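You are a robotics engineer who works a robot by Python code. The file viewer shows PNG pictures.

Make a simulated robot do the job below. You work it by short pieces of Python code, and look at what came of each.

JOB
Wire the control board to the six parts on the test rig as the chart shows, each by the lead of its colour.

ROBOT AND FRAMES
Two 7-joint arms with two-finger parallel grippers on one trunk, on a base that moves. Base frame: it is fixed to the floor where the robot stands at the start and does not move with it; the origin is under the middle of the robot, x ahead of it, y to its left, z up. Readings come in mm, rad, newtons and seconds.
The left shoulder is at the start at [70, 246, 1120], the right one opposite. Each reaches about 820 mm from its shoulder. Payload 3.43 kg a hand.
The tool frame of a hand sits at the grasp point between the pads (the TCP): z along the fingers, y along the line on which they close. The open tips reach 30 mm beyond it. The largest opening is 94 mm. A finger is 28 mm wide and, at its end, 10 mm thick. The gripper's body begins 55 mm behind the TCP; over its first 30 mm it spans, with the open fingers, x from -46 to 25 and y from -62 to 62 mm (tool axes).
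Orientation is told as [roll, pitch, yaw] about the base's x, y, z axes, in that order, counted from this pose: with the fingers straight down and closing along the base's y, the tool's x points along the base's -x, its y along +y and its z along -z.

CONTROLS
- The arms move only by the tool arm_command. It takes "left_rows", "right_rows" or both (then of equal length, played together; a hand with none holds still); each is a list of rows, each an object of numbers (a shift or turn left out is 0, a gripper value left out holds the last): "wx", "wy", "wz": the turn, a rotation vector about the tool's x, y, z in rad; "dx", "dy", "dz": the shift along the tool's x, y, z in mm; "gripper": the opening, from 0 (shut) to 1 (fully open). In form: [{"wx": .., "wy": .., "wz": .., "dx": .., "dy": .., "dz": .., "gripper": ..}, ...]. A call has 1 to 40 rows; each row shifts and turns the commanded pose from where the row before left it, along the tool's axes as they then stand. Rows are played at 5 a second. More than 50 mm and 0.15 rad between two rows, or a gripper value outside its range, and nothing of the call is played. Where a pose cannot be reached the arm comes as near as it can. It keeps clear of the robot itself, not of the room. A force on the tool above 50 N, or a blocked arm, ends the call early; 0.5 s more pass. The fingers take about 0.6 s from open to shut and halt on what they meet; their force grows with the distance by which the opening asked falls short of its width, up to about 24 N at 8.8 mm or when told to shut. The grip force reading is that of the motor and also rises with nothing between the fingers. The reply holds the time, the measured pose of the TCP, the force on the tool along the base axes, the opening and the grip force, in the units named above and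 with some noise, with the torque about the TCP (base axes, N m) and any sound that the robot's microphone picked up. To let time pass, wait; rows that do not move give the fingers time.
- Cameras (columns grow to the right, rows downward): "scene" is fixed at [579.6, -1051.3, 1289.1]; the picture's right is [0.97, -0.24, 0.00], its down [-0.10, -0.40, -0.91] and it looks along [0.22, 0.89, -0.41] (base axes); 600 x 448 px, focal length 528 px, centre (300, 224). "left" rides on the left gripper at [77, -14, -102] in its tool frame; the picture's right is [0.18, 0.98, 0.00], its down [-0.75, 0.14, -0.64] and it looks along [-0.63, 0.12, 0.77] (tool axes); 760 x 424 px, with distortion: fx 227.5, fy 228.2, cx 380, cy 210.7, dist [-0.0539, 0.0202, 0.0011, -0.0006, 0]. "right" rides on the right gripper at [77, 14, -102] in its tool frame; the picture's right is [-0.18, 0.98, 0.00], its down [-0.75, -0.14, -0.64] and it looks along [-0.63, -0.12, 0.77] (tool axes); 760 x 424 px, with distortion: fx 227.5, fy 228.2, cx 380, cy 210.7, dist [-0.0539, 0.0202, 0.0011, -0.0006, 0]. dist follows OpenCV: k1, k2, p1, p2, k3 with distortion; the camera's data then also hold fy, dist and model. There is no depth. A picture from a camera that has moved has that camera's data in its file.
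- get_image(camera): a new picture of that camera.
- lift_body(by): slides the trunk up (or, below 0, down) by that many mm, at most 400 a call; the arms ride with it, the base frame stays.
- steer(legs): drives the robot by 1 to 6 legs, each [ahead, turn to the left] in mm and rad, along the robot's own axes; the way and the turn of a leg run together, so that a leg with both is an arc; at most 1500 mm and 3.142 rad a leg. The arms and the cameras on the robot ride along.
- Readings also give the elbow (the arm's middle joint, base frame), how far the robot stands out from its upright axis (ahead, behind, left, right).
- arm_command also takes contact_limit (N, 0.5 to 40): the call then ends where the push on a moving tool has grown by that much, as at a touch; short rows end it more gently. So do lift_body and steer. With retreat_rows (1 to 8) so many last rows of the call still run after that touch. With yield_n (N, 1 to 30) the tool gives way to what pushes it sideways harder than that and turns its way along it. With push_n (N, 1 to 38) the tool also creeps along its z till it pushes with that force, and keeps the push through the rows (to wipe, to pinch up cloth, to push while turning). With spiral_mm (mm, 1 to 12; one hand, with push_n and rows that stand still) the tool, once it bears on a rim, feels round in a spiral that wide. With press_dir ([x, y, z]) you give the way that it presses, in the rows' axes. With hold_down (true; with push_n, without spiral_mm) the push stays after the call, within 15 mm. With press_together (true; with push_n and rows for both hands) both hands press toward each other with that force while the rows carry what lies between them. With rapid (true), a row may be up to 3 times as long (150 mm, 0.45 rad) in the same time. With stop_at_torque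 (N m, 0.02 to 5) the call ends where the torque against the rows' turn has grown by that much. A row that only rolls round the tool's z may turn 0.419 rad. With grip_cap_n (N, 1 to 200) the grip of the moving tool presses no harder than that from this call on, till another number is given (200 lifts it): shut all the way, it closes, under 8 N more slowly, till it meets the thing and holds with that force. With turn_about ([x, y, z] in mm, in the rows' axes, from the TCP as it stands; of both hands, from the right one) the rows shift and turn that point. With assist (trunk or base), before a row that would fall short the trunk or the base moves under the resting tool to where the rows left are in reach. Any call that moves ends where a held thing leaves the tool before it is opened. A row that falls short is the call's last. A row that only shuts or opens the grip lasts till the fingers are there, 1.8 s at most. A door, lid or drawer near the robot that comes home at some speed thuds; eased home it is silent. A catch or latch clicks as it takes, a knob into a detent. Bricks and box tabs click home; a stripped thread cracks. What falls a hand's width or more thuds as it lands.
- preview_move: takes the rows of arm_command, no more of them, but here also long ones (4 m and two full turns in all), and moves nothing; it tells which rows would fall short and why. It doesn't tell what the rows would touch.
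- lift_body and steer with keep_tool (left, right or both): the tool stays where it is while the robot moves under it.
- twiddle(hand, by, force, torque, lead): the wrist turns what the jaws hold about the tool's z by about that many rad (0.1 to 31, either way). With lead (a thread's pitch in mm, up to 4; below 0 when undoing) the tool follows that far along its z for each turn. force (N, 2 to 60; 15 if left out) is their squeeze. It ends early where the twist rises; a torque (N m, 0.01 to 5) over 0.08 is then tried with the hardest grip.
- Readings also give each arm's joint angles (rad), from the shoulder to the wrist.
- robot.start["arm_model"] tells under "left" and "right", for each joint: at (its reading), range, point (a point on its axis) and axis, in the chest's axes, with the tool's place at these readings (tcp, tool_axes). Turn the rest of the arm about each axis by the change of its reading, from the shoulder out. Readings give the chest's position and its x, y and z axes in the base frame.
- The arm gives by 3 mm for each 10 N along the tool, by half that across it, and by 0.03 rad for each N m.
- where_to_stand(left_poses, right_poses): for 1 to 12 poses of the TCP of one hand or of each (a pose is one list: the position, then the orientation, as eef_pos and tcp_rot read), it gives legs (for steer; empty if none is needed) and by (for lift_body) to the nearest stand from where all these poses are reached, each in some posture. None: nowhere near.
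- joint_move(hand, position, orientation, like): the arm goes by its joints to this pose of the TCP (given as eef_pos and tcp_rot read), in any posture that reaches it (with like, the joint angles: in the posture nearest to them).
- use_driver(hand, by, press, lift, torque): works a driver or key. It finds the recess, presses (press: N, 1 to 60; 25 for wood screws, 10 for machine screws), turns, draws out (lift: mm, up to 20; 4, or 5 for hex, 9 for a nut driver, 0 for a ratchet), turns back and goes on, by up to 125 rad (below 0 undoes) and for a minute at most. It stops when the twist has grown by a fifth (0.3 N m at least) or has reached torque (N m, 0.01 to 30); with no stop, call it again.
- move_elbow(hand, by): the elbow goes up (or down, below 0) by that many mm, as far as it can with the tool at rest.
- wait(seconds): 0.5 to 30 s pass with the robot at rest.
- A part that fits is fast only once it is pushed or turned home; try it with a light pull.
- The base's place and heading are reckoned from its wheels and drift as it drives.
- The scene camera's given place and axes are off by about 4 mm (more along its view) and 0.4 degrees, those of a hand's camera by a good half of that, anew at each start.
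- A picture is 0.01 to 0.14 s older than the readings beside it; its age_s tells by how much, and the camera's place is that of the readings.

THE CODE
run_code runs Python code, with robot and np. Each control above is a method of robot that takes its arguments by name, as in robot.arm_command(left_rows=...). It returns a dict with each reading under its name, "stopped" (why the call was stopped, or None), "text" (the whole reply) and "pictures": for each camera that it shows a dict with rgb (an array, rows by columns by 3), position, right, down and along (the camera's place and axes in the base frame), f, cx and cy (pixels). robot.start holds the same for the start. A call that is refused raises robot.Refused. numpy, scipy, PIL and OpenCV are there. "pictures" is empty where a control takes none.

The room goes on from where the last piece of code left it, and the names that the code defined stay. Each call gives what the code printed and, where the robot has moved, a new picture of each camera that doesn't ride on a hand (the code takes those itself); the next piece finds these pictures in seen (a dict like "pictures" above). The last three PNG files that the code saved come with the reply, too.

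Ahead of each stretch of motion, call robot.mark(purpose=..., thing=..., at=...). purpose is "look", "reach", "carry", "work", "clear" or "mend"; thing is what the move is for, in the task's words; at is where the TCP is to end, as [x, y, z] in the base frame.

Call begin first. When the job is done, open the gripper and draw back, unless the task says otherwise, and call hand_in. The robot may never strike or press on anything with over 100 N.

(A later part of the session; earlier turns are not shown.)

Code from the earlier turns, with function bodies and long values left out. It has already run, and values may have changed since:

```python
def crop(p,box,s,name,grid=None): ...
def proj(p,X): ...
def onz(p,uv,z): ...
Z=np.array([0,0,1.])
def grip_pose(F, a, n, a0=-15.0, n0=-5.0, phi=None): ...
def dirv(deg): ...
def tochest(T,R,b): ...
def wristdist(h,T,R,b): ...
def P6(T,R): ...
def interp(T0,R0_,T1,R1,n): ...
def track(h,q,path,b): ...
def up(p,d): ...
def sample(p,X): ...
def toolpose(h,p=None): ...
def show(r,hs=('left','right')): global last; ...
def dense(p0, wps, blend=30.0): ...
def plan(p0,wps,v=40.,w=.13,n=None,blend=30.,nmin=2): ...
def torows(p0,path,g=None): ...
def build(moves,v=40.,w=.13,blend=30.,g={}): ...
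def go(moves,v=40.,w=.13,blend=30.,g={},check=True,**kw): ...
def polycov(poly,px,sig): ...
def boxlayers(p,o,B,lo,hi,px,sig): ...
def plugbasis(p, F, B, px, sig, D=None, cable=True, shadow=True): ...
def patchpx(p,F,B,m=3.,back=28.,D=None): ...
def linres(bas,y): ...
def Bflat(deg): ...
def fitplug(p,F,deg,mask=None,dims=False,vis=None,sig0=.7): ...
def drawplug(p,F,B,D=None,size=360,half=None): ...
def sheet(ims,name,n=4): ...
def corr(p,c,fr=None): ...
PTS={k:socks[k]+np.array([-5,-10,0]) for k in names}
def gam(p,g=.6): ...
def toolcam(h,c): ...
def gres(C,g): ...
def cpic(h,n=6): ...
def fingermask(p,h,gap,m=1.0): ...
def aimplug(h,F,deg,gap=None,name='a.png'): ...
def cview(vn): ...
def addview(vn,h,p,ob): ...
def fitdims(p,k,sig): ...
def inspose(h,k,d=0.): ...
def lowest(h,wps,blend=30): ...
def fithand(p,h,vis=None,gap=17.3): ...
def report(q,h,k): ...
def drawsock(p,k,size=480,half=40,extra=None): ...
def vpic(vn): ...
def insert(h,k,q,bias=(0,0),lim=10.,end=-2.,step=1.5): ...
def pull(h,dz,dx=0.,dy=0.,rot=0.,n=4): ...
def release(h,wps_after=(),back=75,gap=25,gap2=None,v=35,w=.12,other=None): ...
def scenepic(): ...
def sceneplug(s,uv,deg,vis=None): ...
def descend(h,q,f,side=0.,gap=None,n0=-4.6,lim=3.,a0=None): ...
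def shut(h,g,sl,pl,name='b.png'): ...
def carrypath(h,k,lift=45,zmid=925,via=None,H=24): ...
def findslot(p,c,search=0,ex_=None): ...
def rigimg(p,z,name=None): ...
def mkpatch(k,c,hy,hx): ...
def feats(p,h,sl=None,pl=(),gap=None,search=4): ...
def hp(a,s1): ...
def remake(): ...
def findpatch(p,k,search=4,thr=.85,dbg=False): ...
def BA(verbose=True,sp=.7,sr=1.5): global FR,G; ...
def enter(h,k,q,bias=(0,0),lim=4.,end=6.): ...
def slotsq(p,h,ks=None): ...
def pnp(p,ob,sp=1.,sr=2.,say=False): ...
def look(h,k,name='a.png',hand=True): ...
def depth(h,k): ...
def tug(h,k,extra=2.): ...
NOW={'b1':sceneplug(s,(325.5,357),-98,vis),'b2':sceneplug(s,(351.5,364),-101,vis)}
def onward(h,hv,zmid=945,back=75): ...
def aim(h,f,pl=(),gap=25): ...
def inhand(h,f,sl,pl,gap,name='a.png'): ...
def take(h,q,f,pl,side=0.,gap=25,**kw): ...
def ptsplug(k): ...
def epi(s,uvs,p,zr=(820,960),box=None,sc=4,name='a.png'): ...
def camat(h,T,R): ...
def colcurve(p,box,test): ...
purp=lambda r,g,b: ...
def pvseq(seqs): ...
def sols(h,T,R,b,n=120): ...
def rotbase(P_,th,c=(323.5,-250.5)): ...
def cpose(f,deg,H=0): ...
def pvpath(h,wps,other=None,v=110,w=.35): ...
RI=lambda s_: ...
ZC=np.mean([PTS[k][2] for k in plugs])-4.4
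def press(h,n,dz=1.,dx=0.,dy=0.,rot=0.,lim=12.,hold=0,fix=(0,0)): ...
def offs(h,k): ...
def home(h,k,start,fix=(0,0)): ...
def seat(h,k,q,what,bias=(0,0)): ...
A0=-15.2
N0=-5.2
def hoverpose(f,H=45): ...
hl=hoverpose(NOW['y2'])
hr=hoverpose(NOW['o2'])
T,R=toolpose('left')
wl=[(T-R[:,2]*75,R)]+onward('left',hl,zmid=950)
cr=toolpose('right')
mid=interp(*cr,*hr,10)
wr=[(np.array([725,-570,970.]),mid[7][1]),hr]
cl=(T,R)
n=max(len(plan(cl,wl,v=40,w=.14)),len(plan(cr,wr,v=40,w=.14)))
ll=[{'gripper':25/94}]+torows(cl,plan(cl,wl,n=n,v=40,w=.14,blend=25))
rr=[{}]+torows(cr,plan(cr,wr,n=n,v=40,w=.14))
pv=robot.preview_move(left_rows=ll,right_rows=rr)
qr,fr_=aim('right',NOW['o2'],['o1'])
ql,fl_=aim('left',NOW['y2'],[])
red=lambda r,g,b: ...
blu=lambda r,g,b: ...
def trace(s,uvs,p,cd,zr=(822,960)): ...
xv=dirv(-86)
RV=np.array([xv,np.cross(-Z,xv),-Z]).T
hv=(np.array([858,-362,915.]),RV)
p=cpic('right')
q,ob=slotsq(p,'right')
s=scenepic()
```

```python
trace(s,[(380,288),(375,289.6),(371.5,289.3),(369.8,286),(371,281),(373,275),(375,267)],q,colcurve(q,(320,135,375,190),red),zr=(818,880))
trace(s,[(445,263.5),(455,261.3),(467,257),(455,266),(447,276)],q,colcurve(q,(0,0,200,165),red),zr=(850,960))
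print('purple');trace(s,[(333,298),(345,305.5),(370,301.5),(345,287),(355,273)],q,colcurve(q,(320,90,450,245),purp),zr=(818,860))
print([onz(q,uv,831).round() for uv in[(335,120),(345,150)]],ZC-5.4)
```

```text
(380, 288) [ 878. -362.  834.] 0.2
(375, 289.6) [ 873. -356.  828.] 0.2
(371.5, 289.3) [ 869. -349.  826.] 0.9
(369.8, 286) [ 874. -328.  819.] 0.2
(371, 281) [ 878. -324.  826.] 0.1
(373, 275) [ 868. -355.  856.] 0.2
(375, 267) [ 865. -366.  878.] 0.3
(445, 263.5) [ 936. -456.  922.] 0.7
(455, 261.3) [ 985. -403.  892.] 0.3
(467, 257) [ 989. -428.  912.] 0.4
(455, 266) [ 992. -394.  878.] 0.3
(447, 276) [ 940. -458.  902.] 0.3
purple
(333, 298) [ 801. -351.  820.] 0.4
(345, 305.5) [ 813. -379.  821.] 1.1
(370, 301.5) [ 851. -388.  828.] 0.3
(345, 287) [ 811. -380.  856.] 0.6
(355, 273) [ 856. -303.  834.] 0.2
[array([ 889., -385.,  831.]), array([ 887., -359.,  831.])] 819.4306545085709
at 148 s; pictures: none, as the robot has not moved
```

```python
def V_(x,y,tip): return (np.array([x,y,tip+30.3]),RV)
cur=q['tool']
path=plan(cur,[V_(874,-340,850),V_(873,-340,838),V_(862,-342,835),V_(860.5,-343,822)],v=9,w=.05,blend=4)
robot.mark(purpose='work',thing='red lead drawn clear of the sockets',at=[787,-385,852])
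r=robot.arm_command(right_rows=torows(cur,path),contact_limit=3.);print(len(path));show(r,['right'])
p=cpic('right');q,ob=slotsq(p,'right');print(q['info'],q['tool'][0]);crop(q,(200,60,560,260),4,'a.png',20);s=scenepic();crop(s,(310,230,450,330),9,'b.png',10)
```

```text
11
t 151.3 stopped: None
right T [ 858.97 -341.38  854.21] F [-0.3, -0.4, 0.9] M [-0.02, 0.03, 0.01] gap 24.9 grip 0.0 q [ 1.53  0.5   1.42  1.51 -1.09 -1.67 -0.12]
  > right joints allow a turn about the tool's z of: [4.189, -2.967]
pnp shift [ 1.76 -0.76  0.44] sd [0.51 0.53 0.94] rms 0.15 n 1 [ 860.84 -342.17  854.62]
at 151 s; pictures: scene, a.png, b.png
```

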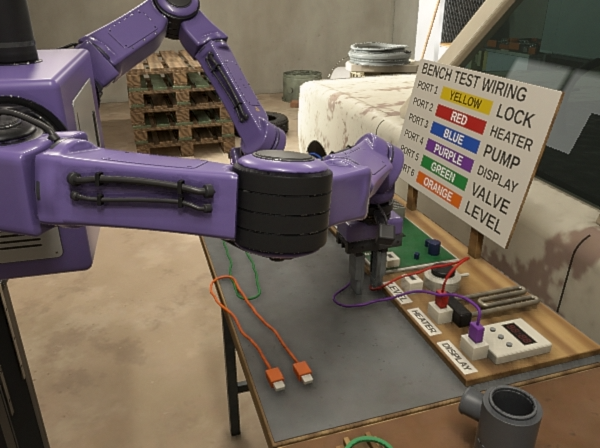

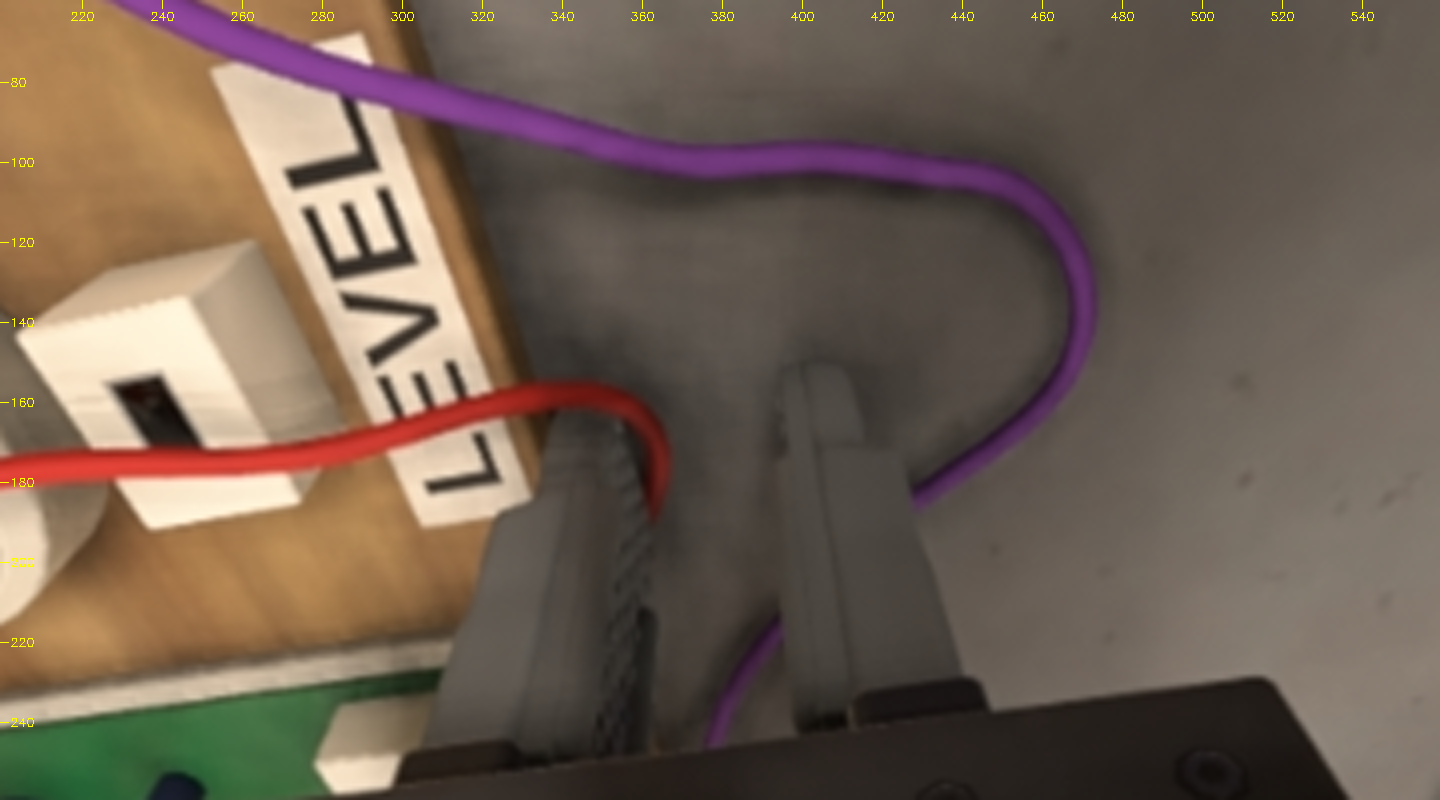

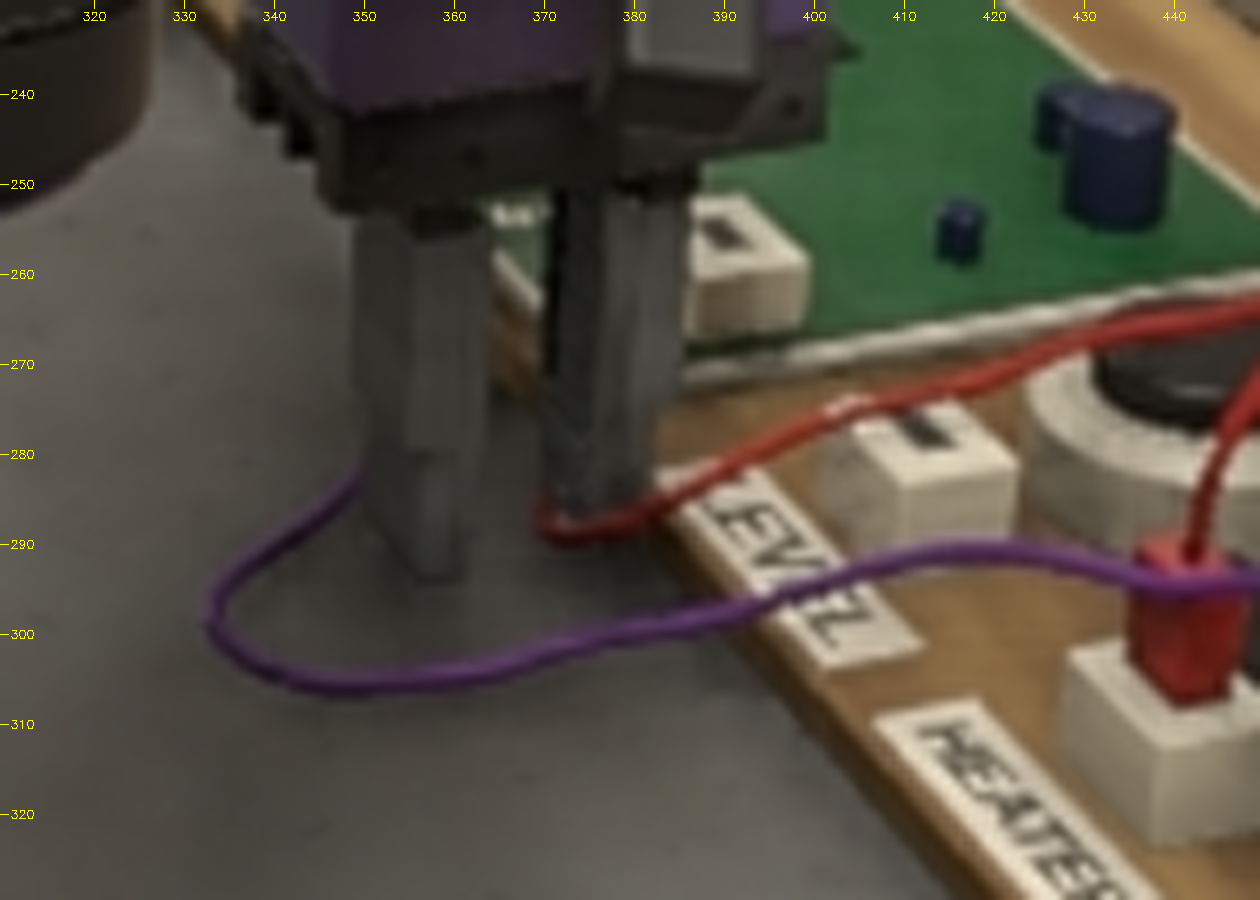

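```python
cur=q['tool'];p0=V_(860,-342.5,821.3)
path=[p0]+plan(p0,[V_(830,-352,821.3),V_(789,-383,821.3)],v=10,w=.05,blend=10)
r=robot.arm_command(right_rows=torows(cur,path,[None]+[6.5/94]*(len(path)-1)),contact_limit=3.);print(len(path));show(r,['right'])
p=cpic('right');crop(p,(0,0,760,300),2,'a.png',20);s=scenepic();crop(s,(290,180,490,350),7,'b.png',10)
```

```text
12
t 152.4 stopped: stopped in row 3 (right hand): the force on the tool changed by as much as was asked; the commanded pose now lies on the row's line, as far along as the tool got
right T [ 860.7  -340.13  852.75] F [0.0, -0.7, 2.9] M [0.07, -0.02, 0.0] gap 6.2 grip 0.3 q [ 1.53  0.5   1.41  1.51 -1.09 -1.66 -0.13]
  > right joints allow a turn about the tool's z of: [4.189, -2.967]
  > stopped in row 3 (right hand): the force on the tool changed by as much as was asked; the commanded pose now lies on the row's line, as far along as the tool got
at 152 s; pictures: scene, a.png, b.png
```

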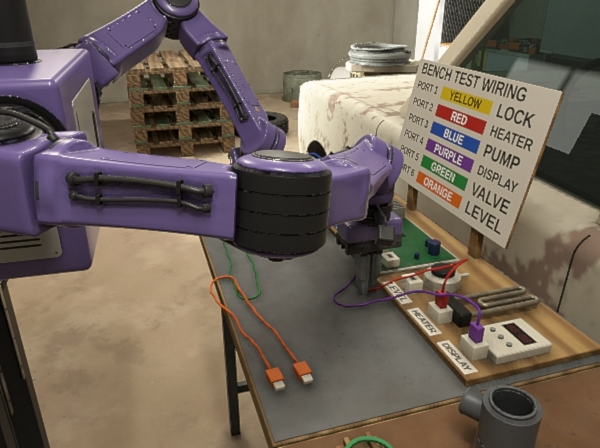

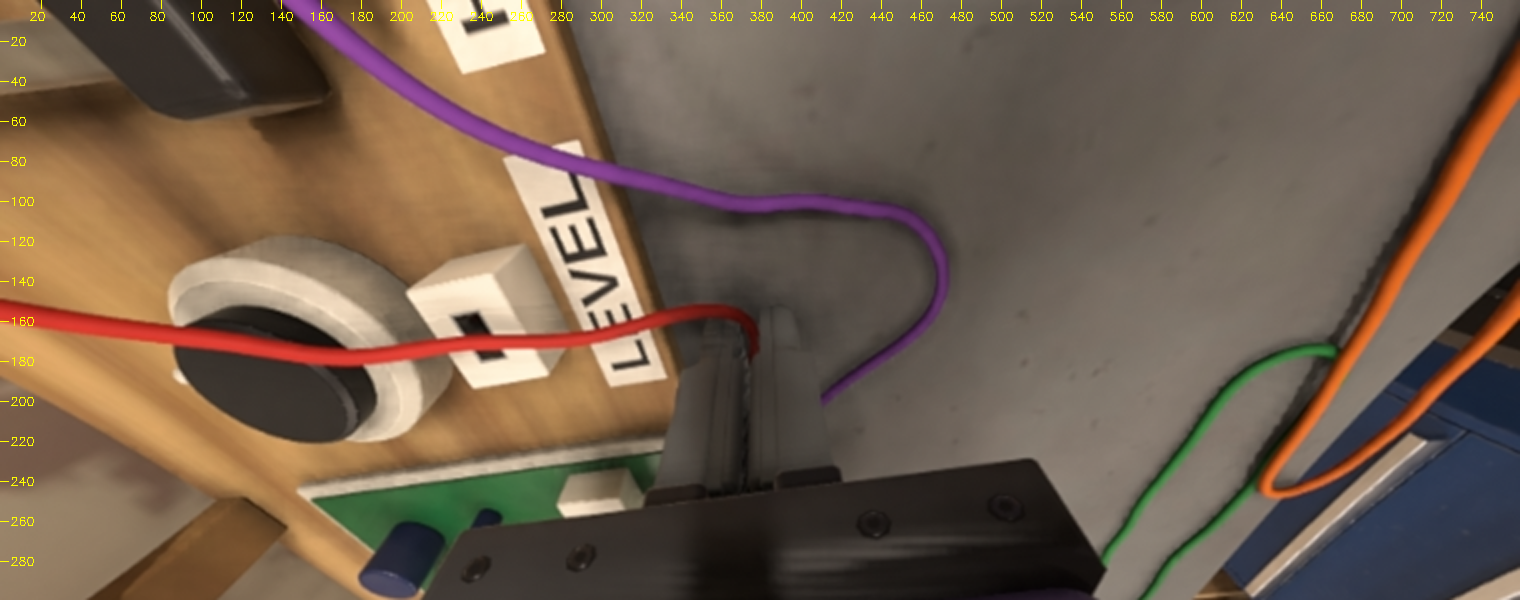

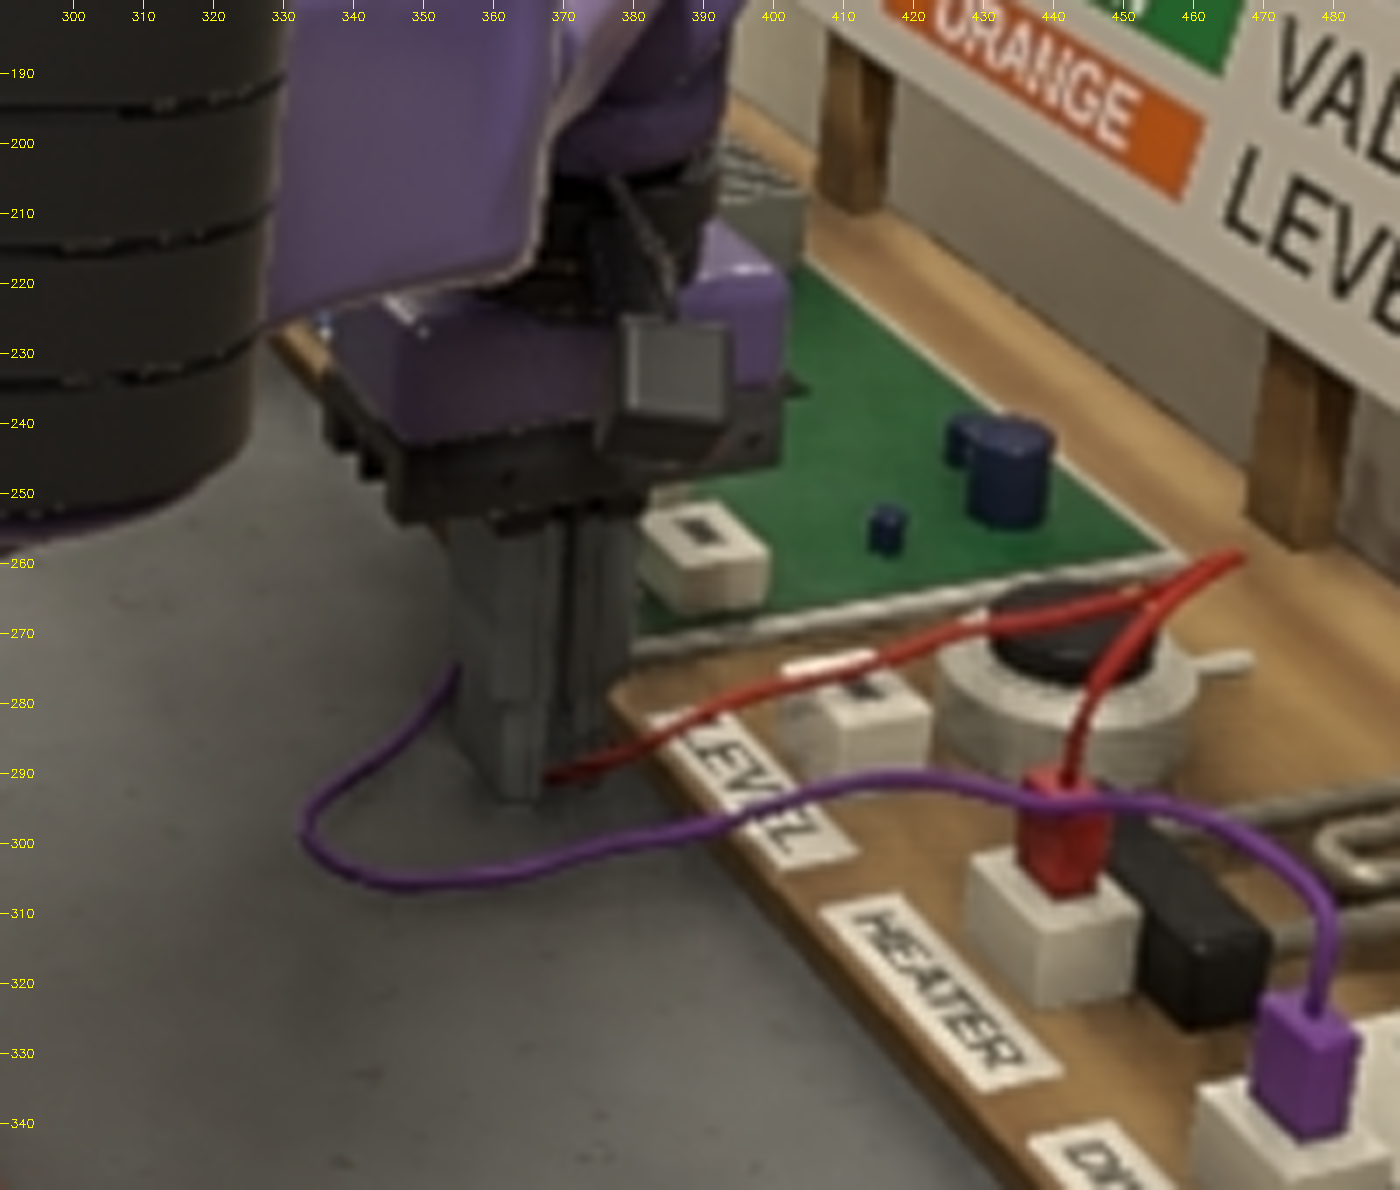

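```python
r=robot.arm_command(right_rows=[{'dz':-1.5,'gripper':1.5/94},{},{}]);show(r,['right'])
cur=toolpose('right')
path=plan(cur,[V_(852,-339,836),V_(800,-324,838),V_(777,-316,825)],v=10,w=.05,blend=8)
r=robot.arm_command(right_rows=torows(cur,path),contact_limit=3.5);print(len(path));show(r,['right'])
p=cpic('right');crop(p,(0,0,760,300),2,'a.png',20);s=scenepic();crop(s,(290,180,490,350),7,'b.png',10)
```

```text
t 153.1 stopped: None
right T [ 861.06 -342.2   853.01] F [0.9, -1.2, 2.5] M [0.01, -0.07, -0.02] gap 2.6 grip 23.8 q [ 1.53  0.5   1.41  1.51 -1.1  -1.66 -0.13]
  > right joints allow a turn about the tool's z of: [4.189, -2.967]
12
t 157.6 stopped: None
right T [ 776.18 -315.42  854.11] F [0.0, 0.7, 0.6] M [-0.02, -0.02, 0.03] gap 2.6 grip 24.2 q [ 1.59  0.55  1.35  1.83 -1.11 -1.63  0.13]
  > right joints allow a turn about the tool's z of: [4.014, -3.316]
at 158 s; pictures: scene, a.png, b.png
```

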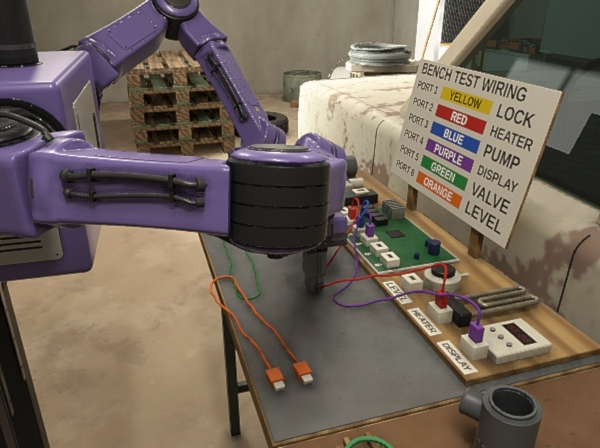

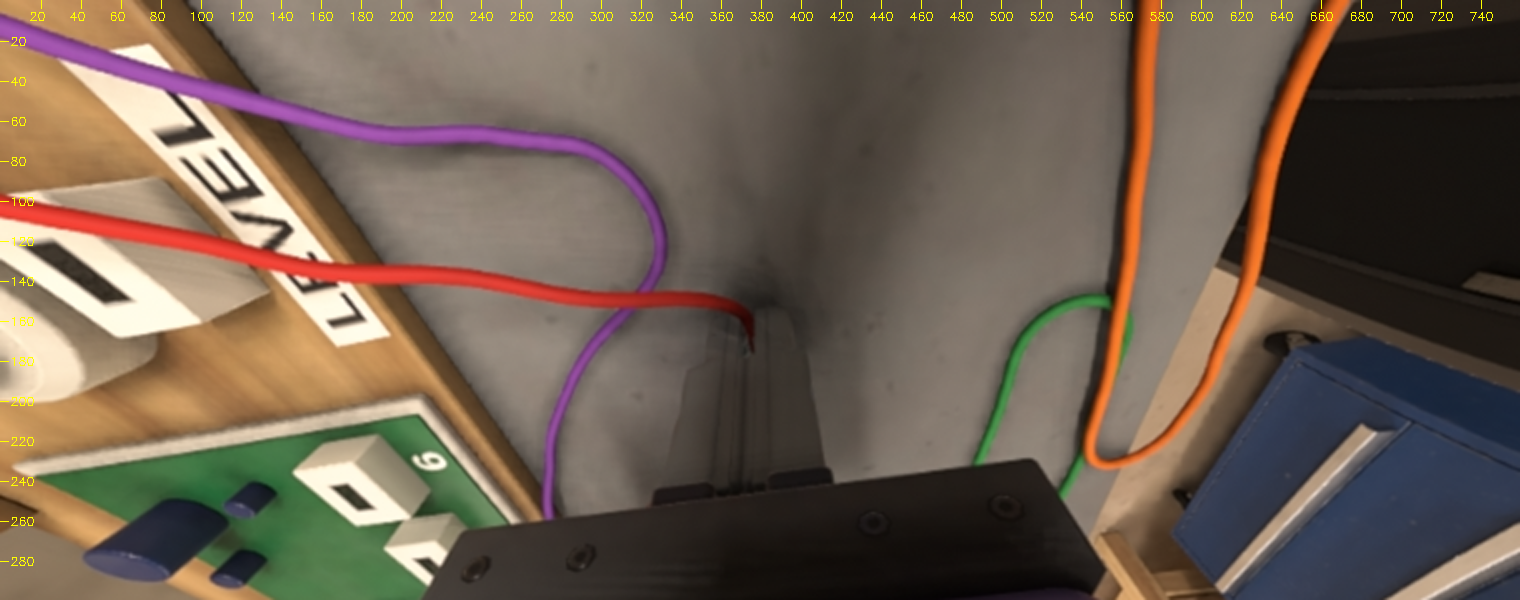

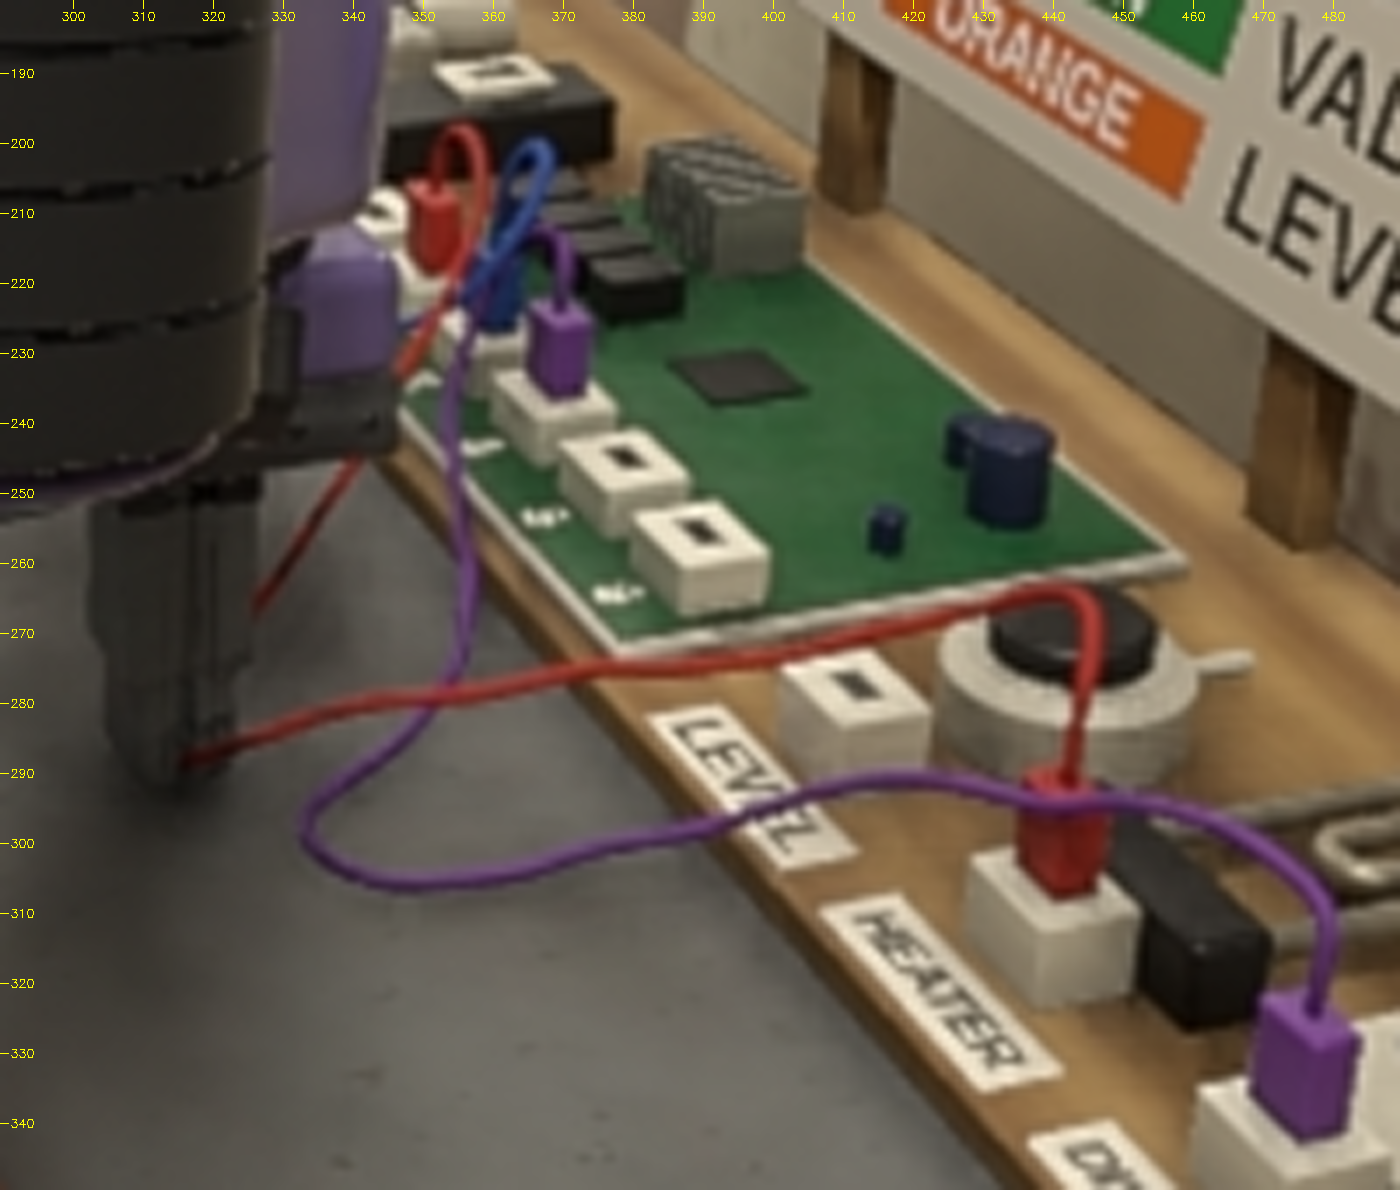

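```python
q,ob=slotsq(p,'right');print(q['info'])
trace(s,[(340,280.7),(360,277),(380,274.3),(395,273.5),(405,271.8),(415,269.6),(425,266.8)],q,colcurve(q,(0,80,370,170),red),zr=(820,930))
```

```text
pnp shift [ 0.99 -0.78  0.06] sd [0.37 0.4  0.31] rms 0.20 n 3
(340, 280.7) [ 812. -351.  852.] 0.3
(360, 277) [ 841. -366.  862.] 0.4
(380, 274.3) [ 871. -376.  869.] 0.7
(395, 273.5) [ 892. -386.  873.] 0.1
(405, 271.8) [ 911. -381.  871.] 22.6
(415, 269.6) [ 934. -371.  866.] 49.7
(425, 266.8) [ 958. -360.  862.] 74.5
at 158 s; pictures: none, as the robot has not moved
```

```python
cur=toolpose('right');hr=hoverpose(fr_);mid=interp(*cur,*hr,10)
wr=[(cur[0]+Z*55,cur[1]),(mid[6][0]*[1,1,0]+Z*925,mid[7][1]),hr]
path=plan(cur,wr,v=40,w=.14,blend=20)
rows=[{'gripper':12/94}]+torows(cur,path,[None,None,None]+[25/94]*(len(path)-3))
print(robot.preview_move(right_rows=rows)['text'])
robot.mark(purpose='reach',thing='orange lead plug',at=[float(x) for x in hoverpose(fr_,0)[0]])
r=robot.arm_command(right_rows=rows);show(r,['right'])
s=scenepic();crop(s,(290,180,490,350),7,'b.png',10)
q,f=aim('right',fr_,['o1']);crop(q,(0,100,560,424),2.5,'a.png',20)
```

```text
every row is in reach
t 160.7 stopped: None
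right T [ 703.39 -498.22  895.1 ] F [-0.5, 0.7, -0.1] M [0.01, -0.01, 0.01] gap 25.1 grip 0.1 q [ 2.05  0.43  0.75  2.17 -0.83 -2.25  0.69]
  > right joints allow a turn about the tool's z of: [2.793, -4.014]
pnp shift [-0.24 -0.59  0.11] sd [0.42 0.38 0.38] rms 0.27 n 6 | plug [ 707.35 -530.54  824.84] -82.1 rms 6.4 moved [-0.04  0.31  0.  ]
at 161 s; pictures: scene, b.png, a.png
```

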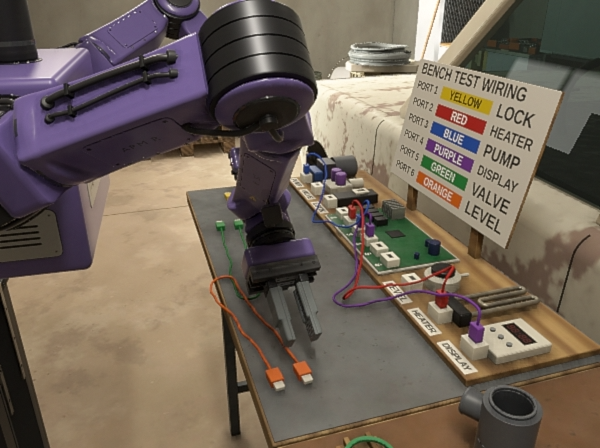

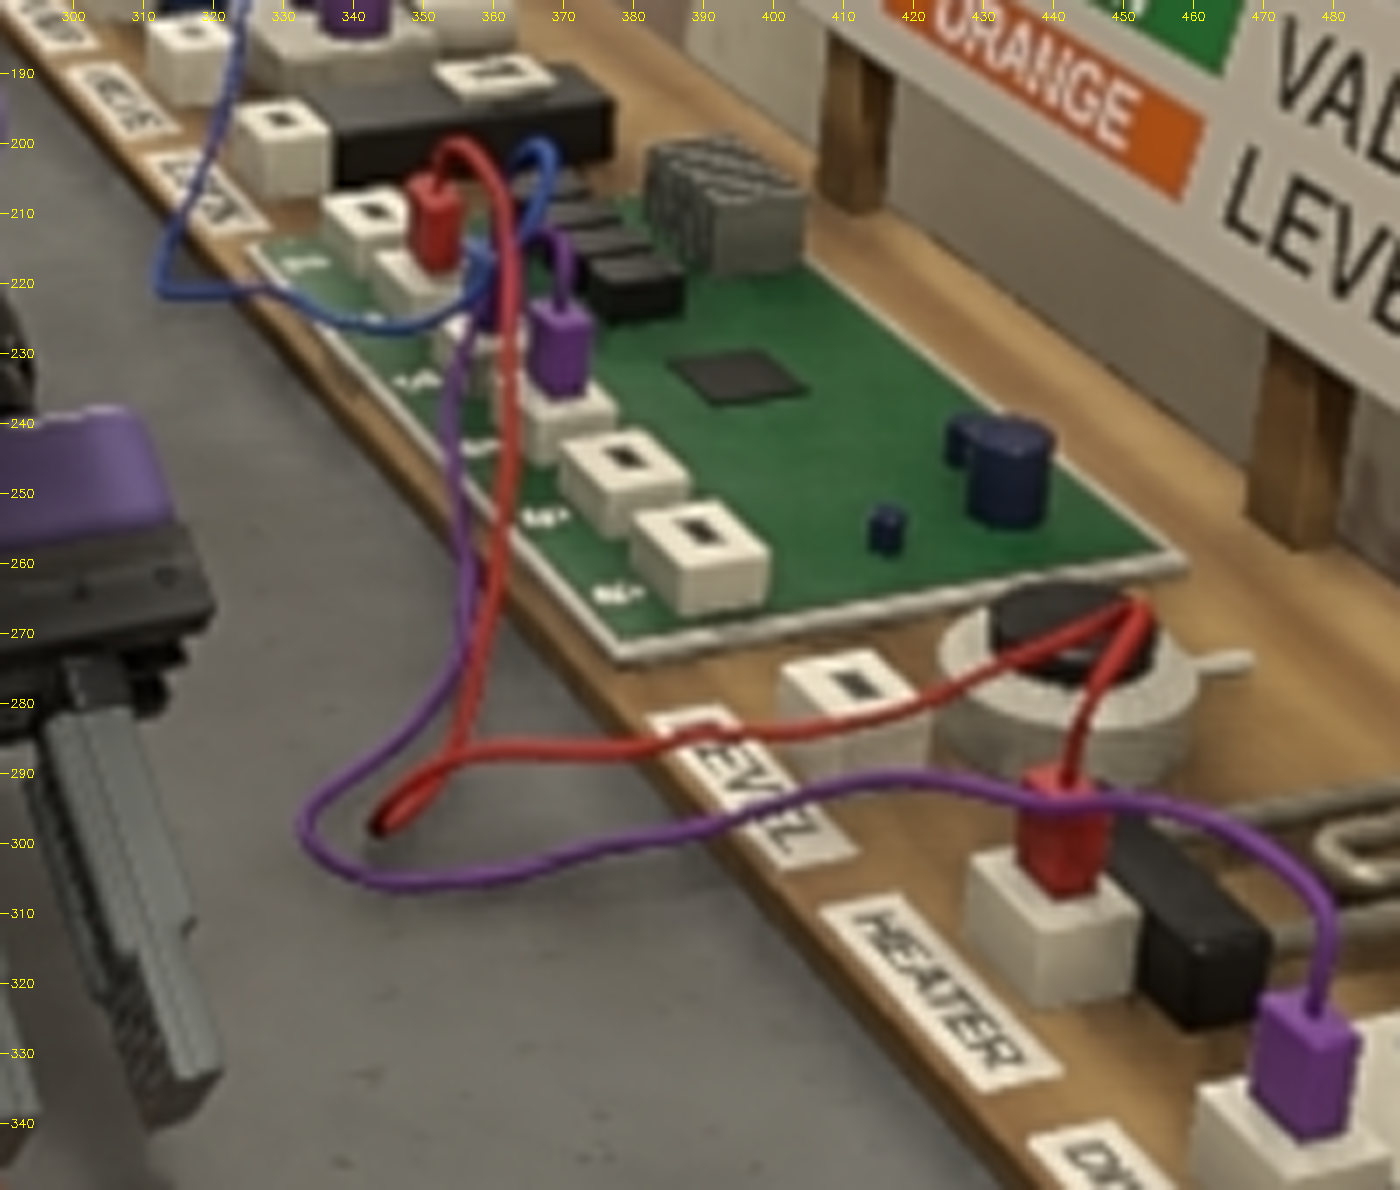

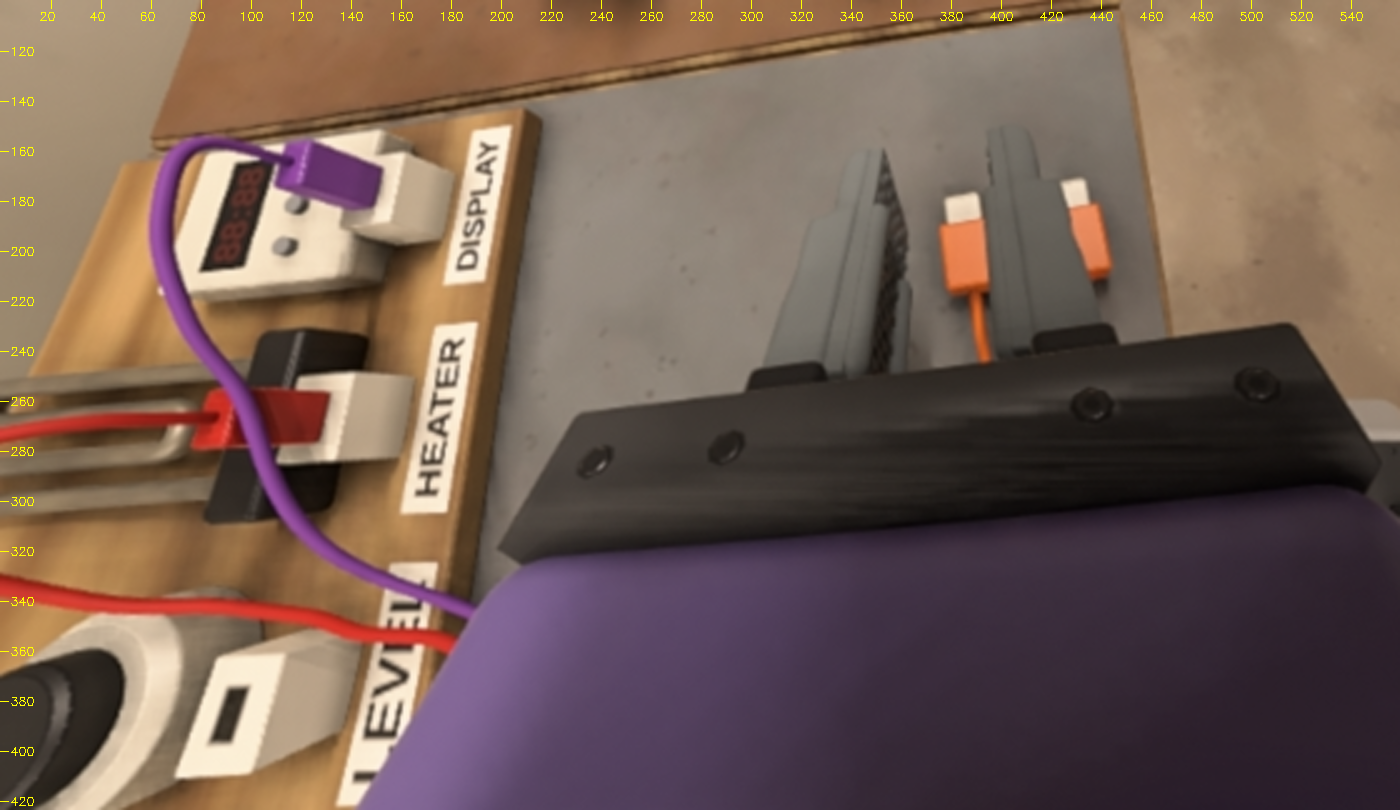

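```python
trace(s,[(380,286.3),(395,284),(410,282.7),(425,278.3),(440,271)],q,colcurve(q,(0,320,182,365),red),zr=(820,930))
def take(h,q,f,pl,side=0.,gap=25,**kw):
    descend(h,q,f,side,n0=N0,**kw);g=inhand(h,f,None,pl,gap);c=g['corner']
    if not(-17.5<c[0]<-13.8 and abs(c[1])<4 and c[2]<-3.8): print('CHECK before shutting');g['bad']=True;return g
    return shut(h,g,None,pl)
g2=take('right',q,f,['o1'])
if 'bad' not in g2:
    wps=carrypath('right','p6',via=[((760,-400,935),.55),((850,-305,950),.98)])
    pv=go({'right':wps},v=35,w=.13,check='only')
```

```text
(380, 286.3) [ 862. -398.  861.] 0.8
(395, 284) [ 887. -399.  862.] 0.5
(410, 282.7) [ 911. -402.  863.] 0.4
(425, 278.3) [ 935. -405.  870.] 0.5
(440, 271) [ 953. -415.  886.] 0.1
14 rows
t 163.7 stopped: None
right T [ 702.75 -498.66  848.46] F [-0.2, -0.7, 0.9] M [-0.03, -0.03, 0.0] gap 25.1 grip 0.1 q [ 1.9   0.41  0.73  2.11 -0.95 -2.23  0.71]
  > right joints allow a turn about the tool's z of: [2.793, -4.014]
pnp shift [ 0.1  -0.87 -0.61] sd [0.39 0.32 0.36] rms 0.23 n 5
plug [ 707.24 -530.71  824.84] -82.0 rms 8.8 F tool [-0.87 -0.01 38.94] corner [-14.85  -0.05  -5.64] twist [ 1.41  0.61 -2.62]
t 164.2 stopped: None
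right T [ 702.94 -498.5   848.49] F [0.5, -0.1, 0.5] M [0.0, -0.02, -0.02] gap 16.8 grip 23.6 q [ 1.9   0.41  0.73  2.11 -0.95 -2.23  0.71]
  > right joints allow a turn about the tool's z of: [2.793, -4.014]
pnp shift [ 0.13 -0.81 -0.71] sd [0.39 0.32 0.36] rms 0.22 n 5
plug [ 707.27 -530.47  824.84] -82.8 rms 8.6 F tool [-0.86  0.19 38.86] corner [-14.79  -0.08  -5.7 ] twist [  0.85   1.11 -17.79]
preview: every row is in reach
at 164 s; pictures: scene, a.png, b.png
```

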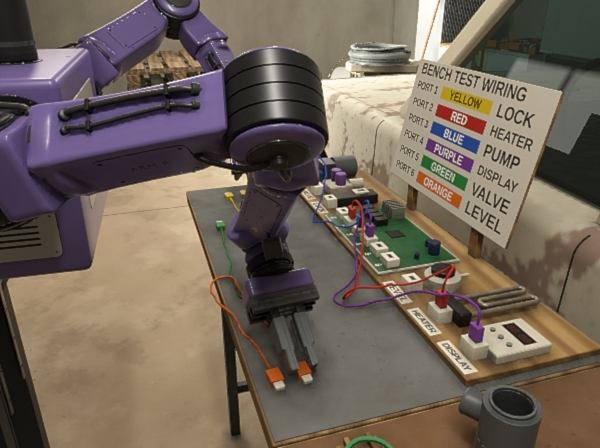

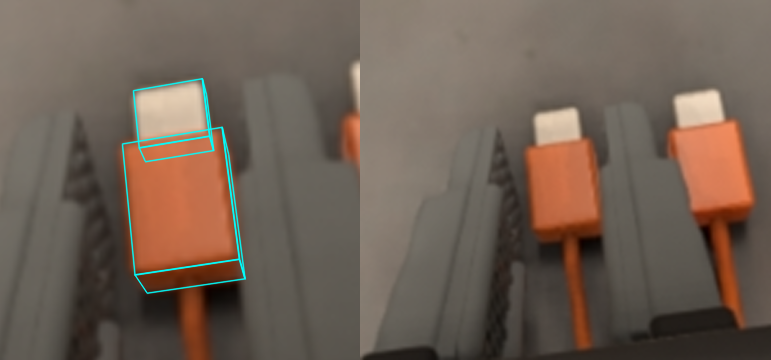

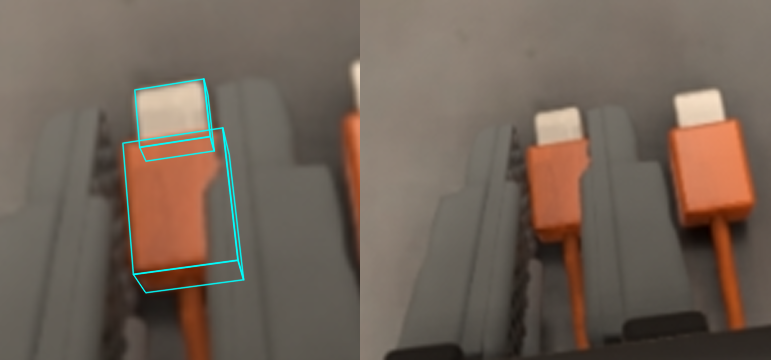

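```python
robot.mark(purpose='carry',thing='orange plug to port 6',at=[float(x) for x in inspose('right','p6')[0]])
r=go({'right':wps},v=35,w=.13,check=False)
q=look('right','p6');crop(q,(100,0,760,300),2,'b.png',20);crop(scenepic(),(200,170,500,420),4,'c.png',10)
```

```text
20 rows
t 168.7 stopped: None
right T [ 900.93 -294.95  907.07] F [-0.6, 0.0, 0.0] M [-0.03, -0.02, -0.02] gap 16.8 grip 24.0 q [ 1.83  0.42  1.12  1.75 -1.7  -1.23  1.81]
  > right joints allow a turn about the tool's z of: [1.222, -4.712]
right off target [-0.01 -2.17 -1.33] [-1.9   0.75 -4.41] mrad
pnp shift [ 0.14  0.44 -0.54] sd [0.2  0.3  0.17] rms 0.21 n 8 ['p6', 'level', 'np3', 'np5', 'levelL', 'levelR', 'heaterR', 'displayL']
tip from slot: x -0.06 y -2.07 z 10.08 tilt mrad [-2.86  1.   -4.9 ]
in hand: slip along 0.52, sideways 1.02, turn 3.5 deg, rms 21.4
at 169 s; pictures: scene, a.png, b.png, c.png
```

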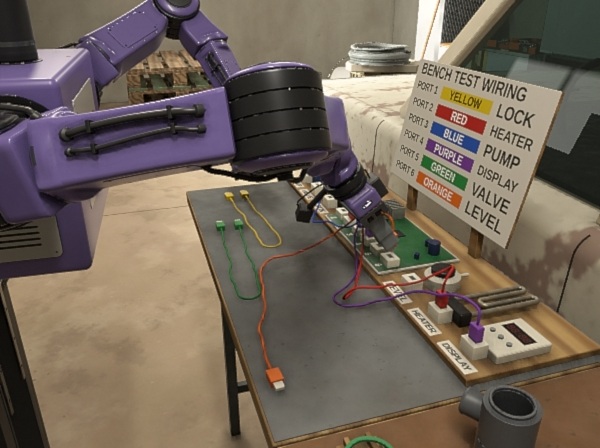

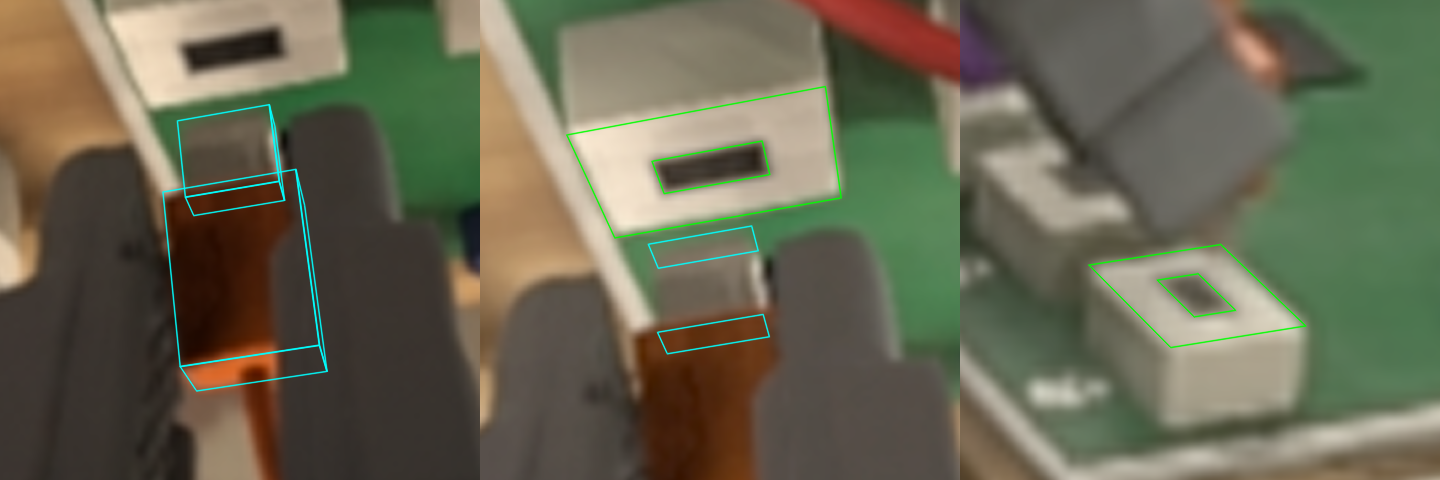

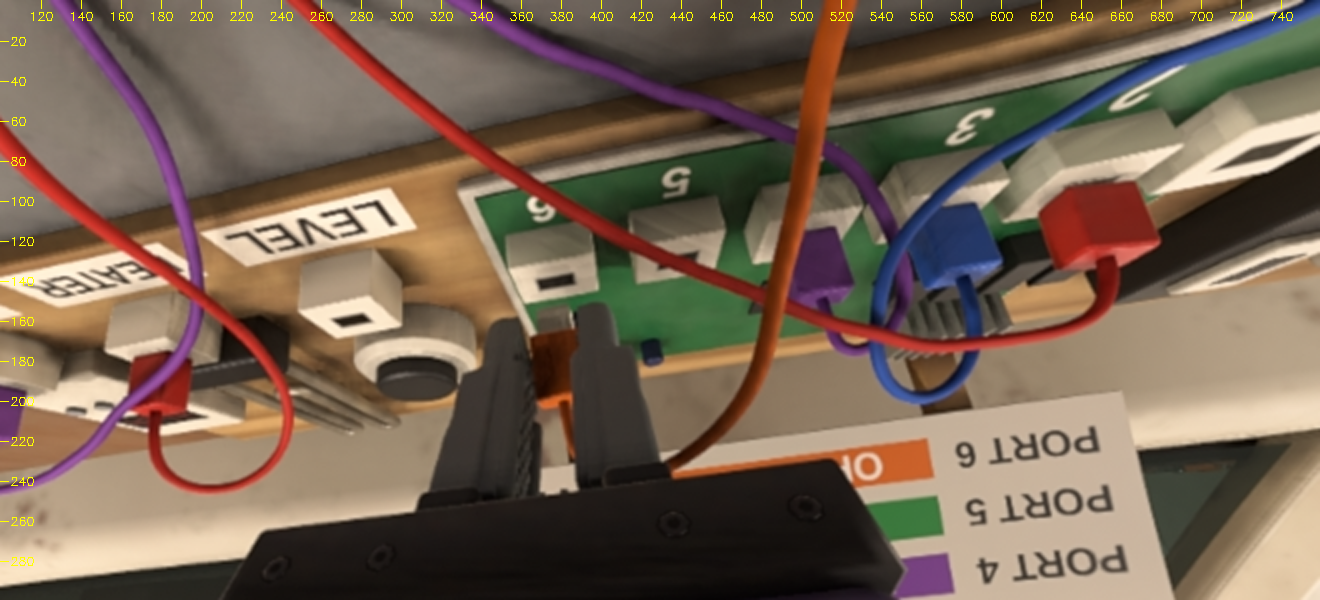

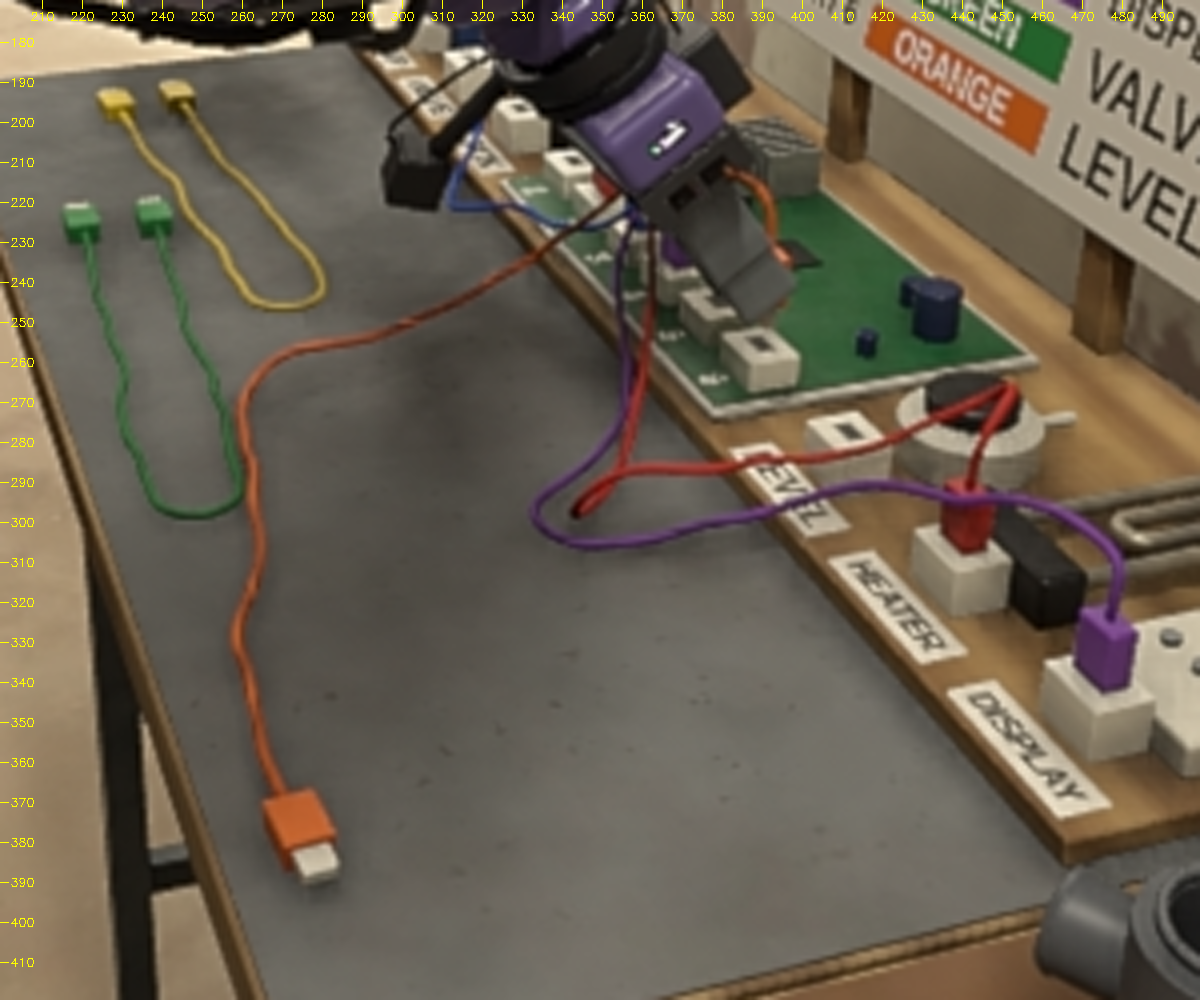

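```python
ok=seat('right','p6',q,'orange plug into port 6');print(ok)
q=look('right','p6');s=scenepic();vis=[];NOW['o1']=sceneplug(s,(274.3,373),-82,vis);crop(s,(200,170,500,420),4,'c.png',10)
```

```text
9 rows
t 170.8 stopped: None
right T [ 901.61 -293.3   895.89] F [-0.5, -0.2, 0.5] M [0.01, -0.04, -0.01] gap 16.8 grip 23.6 q [ 1.8   0.42  1.12  1.74 -1.74 -1.21  1.81]
  > right joints allow a turn about the tool's z of: [1.222, -4.887]
tip from slot: x 0.05 y 0.15 z -2.07 tilt mrad [5.12 0.93 4.29]
t 173.0 stopped: None
right T [ 901.12 -293.52  885.58] F [-1.9, -0.8, 15.2] M [-0.03, -0.36, 0.04] gap 16.8 grip 23.9 q [ 1.78  0.41  1.11  1.72 -1.76 -1.2   1.82]
  > right joints allow a turn about the tool's z of: [1.222, -4.712]
  > heard: snap
tip from slot: x 0.05 y -0.04 z -12.07 tilt mrad [-1.02  2.01 -1.41]
t 174.1 stopped: None
right T [ 901.62 -292.38  885.32] F [-2.3, 1.1, -2.1] M [0.01, 0.04, 0.02] gap 16.8 grip 23.8 q [ 1.79  0.41  1.1   1.73 -1.75 -1.2   1.83]
  > right joints allow a turn about the tool's z of: [1.222, -4.887]
tip from slot: x 0.05 y -0.00 z -12.06 tilt mrad [ 0.23  4.2  -2.7 ]
True
pnp shift [-0.44 -0.37 -0.8 ] sd [0.2  0.29 0.14] rms 0.23 n 7 ['level', 'np3', 'np5', 'levelL', 'levelR', 'heaterR', 'displayL']
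tip from slot: x 0.05 y -0.00 z -12.06 tilt mrad [ 0.22  4.19 -2.73]
in hand: slip along 0.37, sideways 1.63, turn 4.0 deg, rms 9.2
[ 669.37 -534.92  824.83] -83.8 rms 7.6
at 174 s; pictures: scene, a.png, c.png
```

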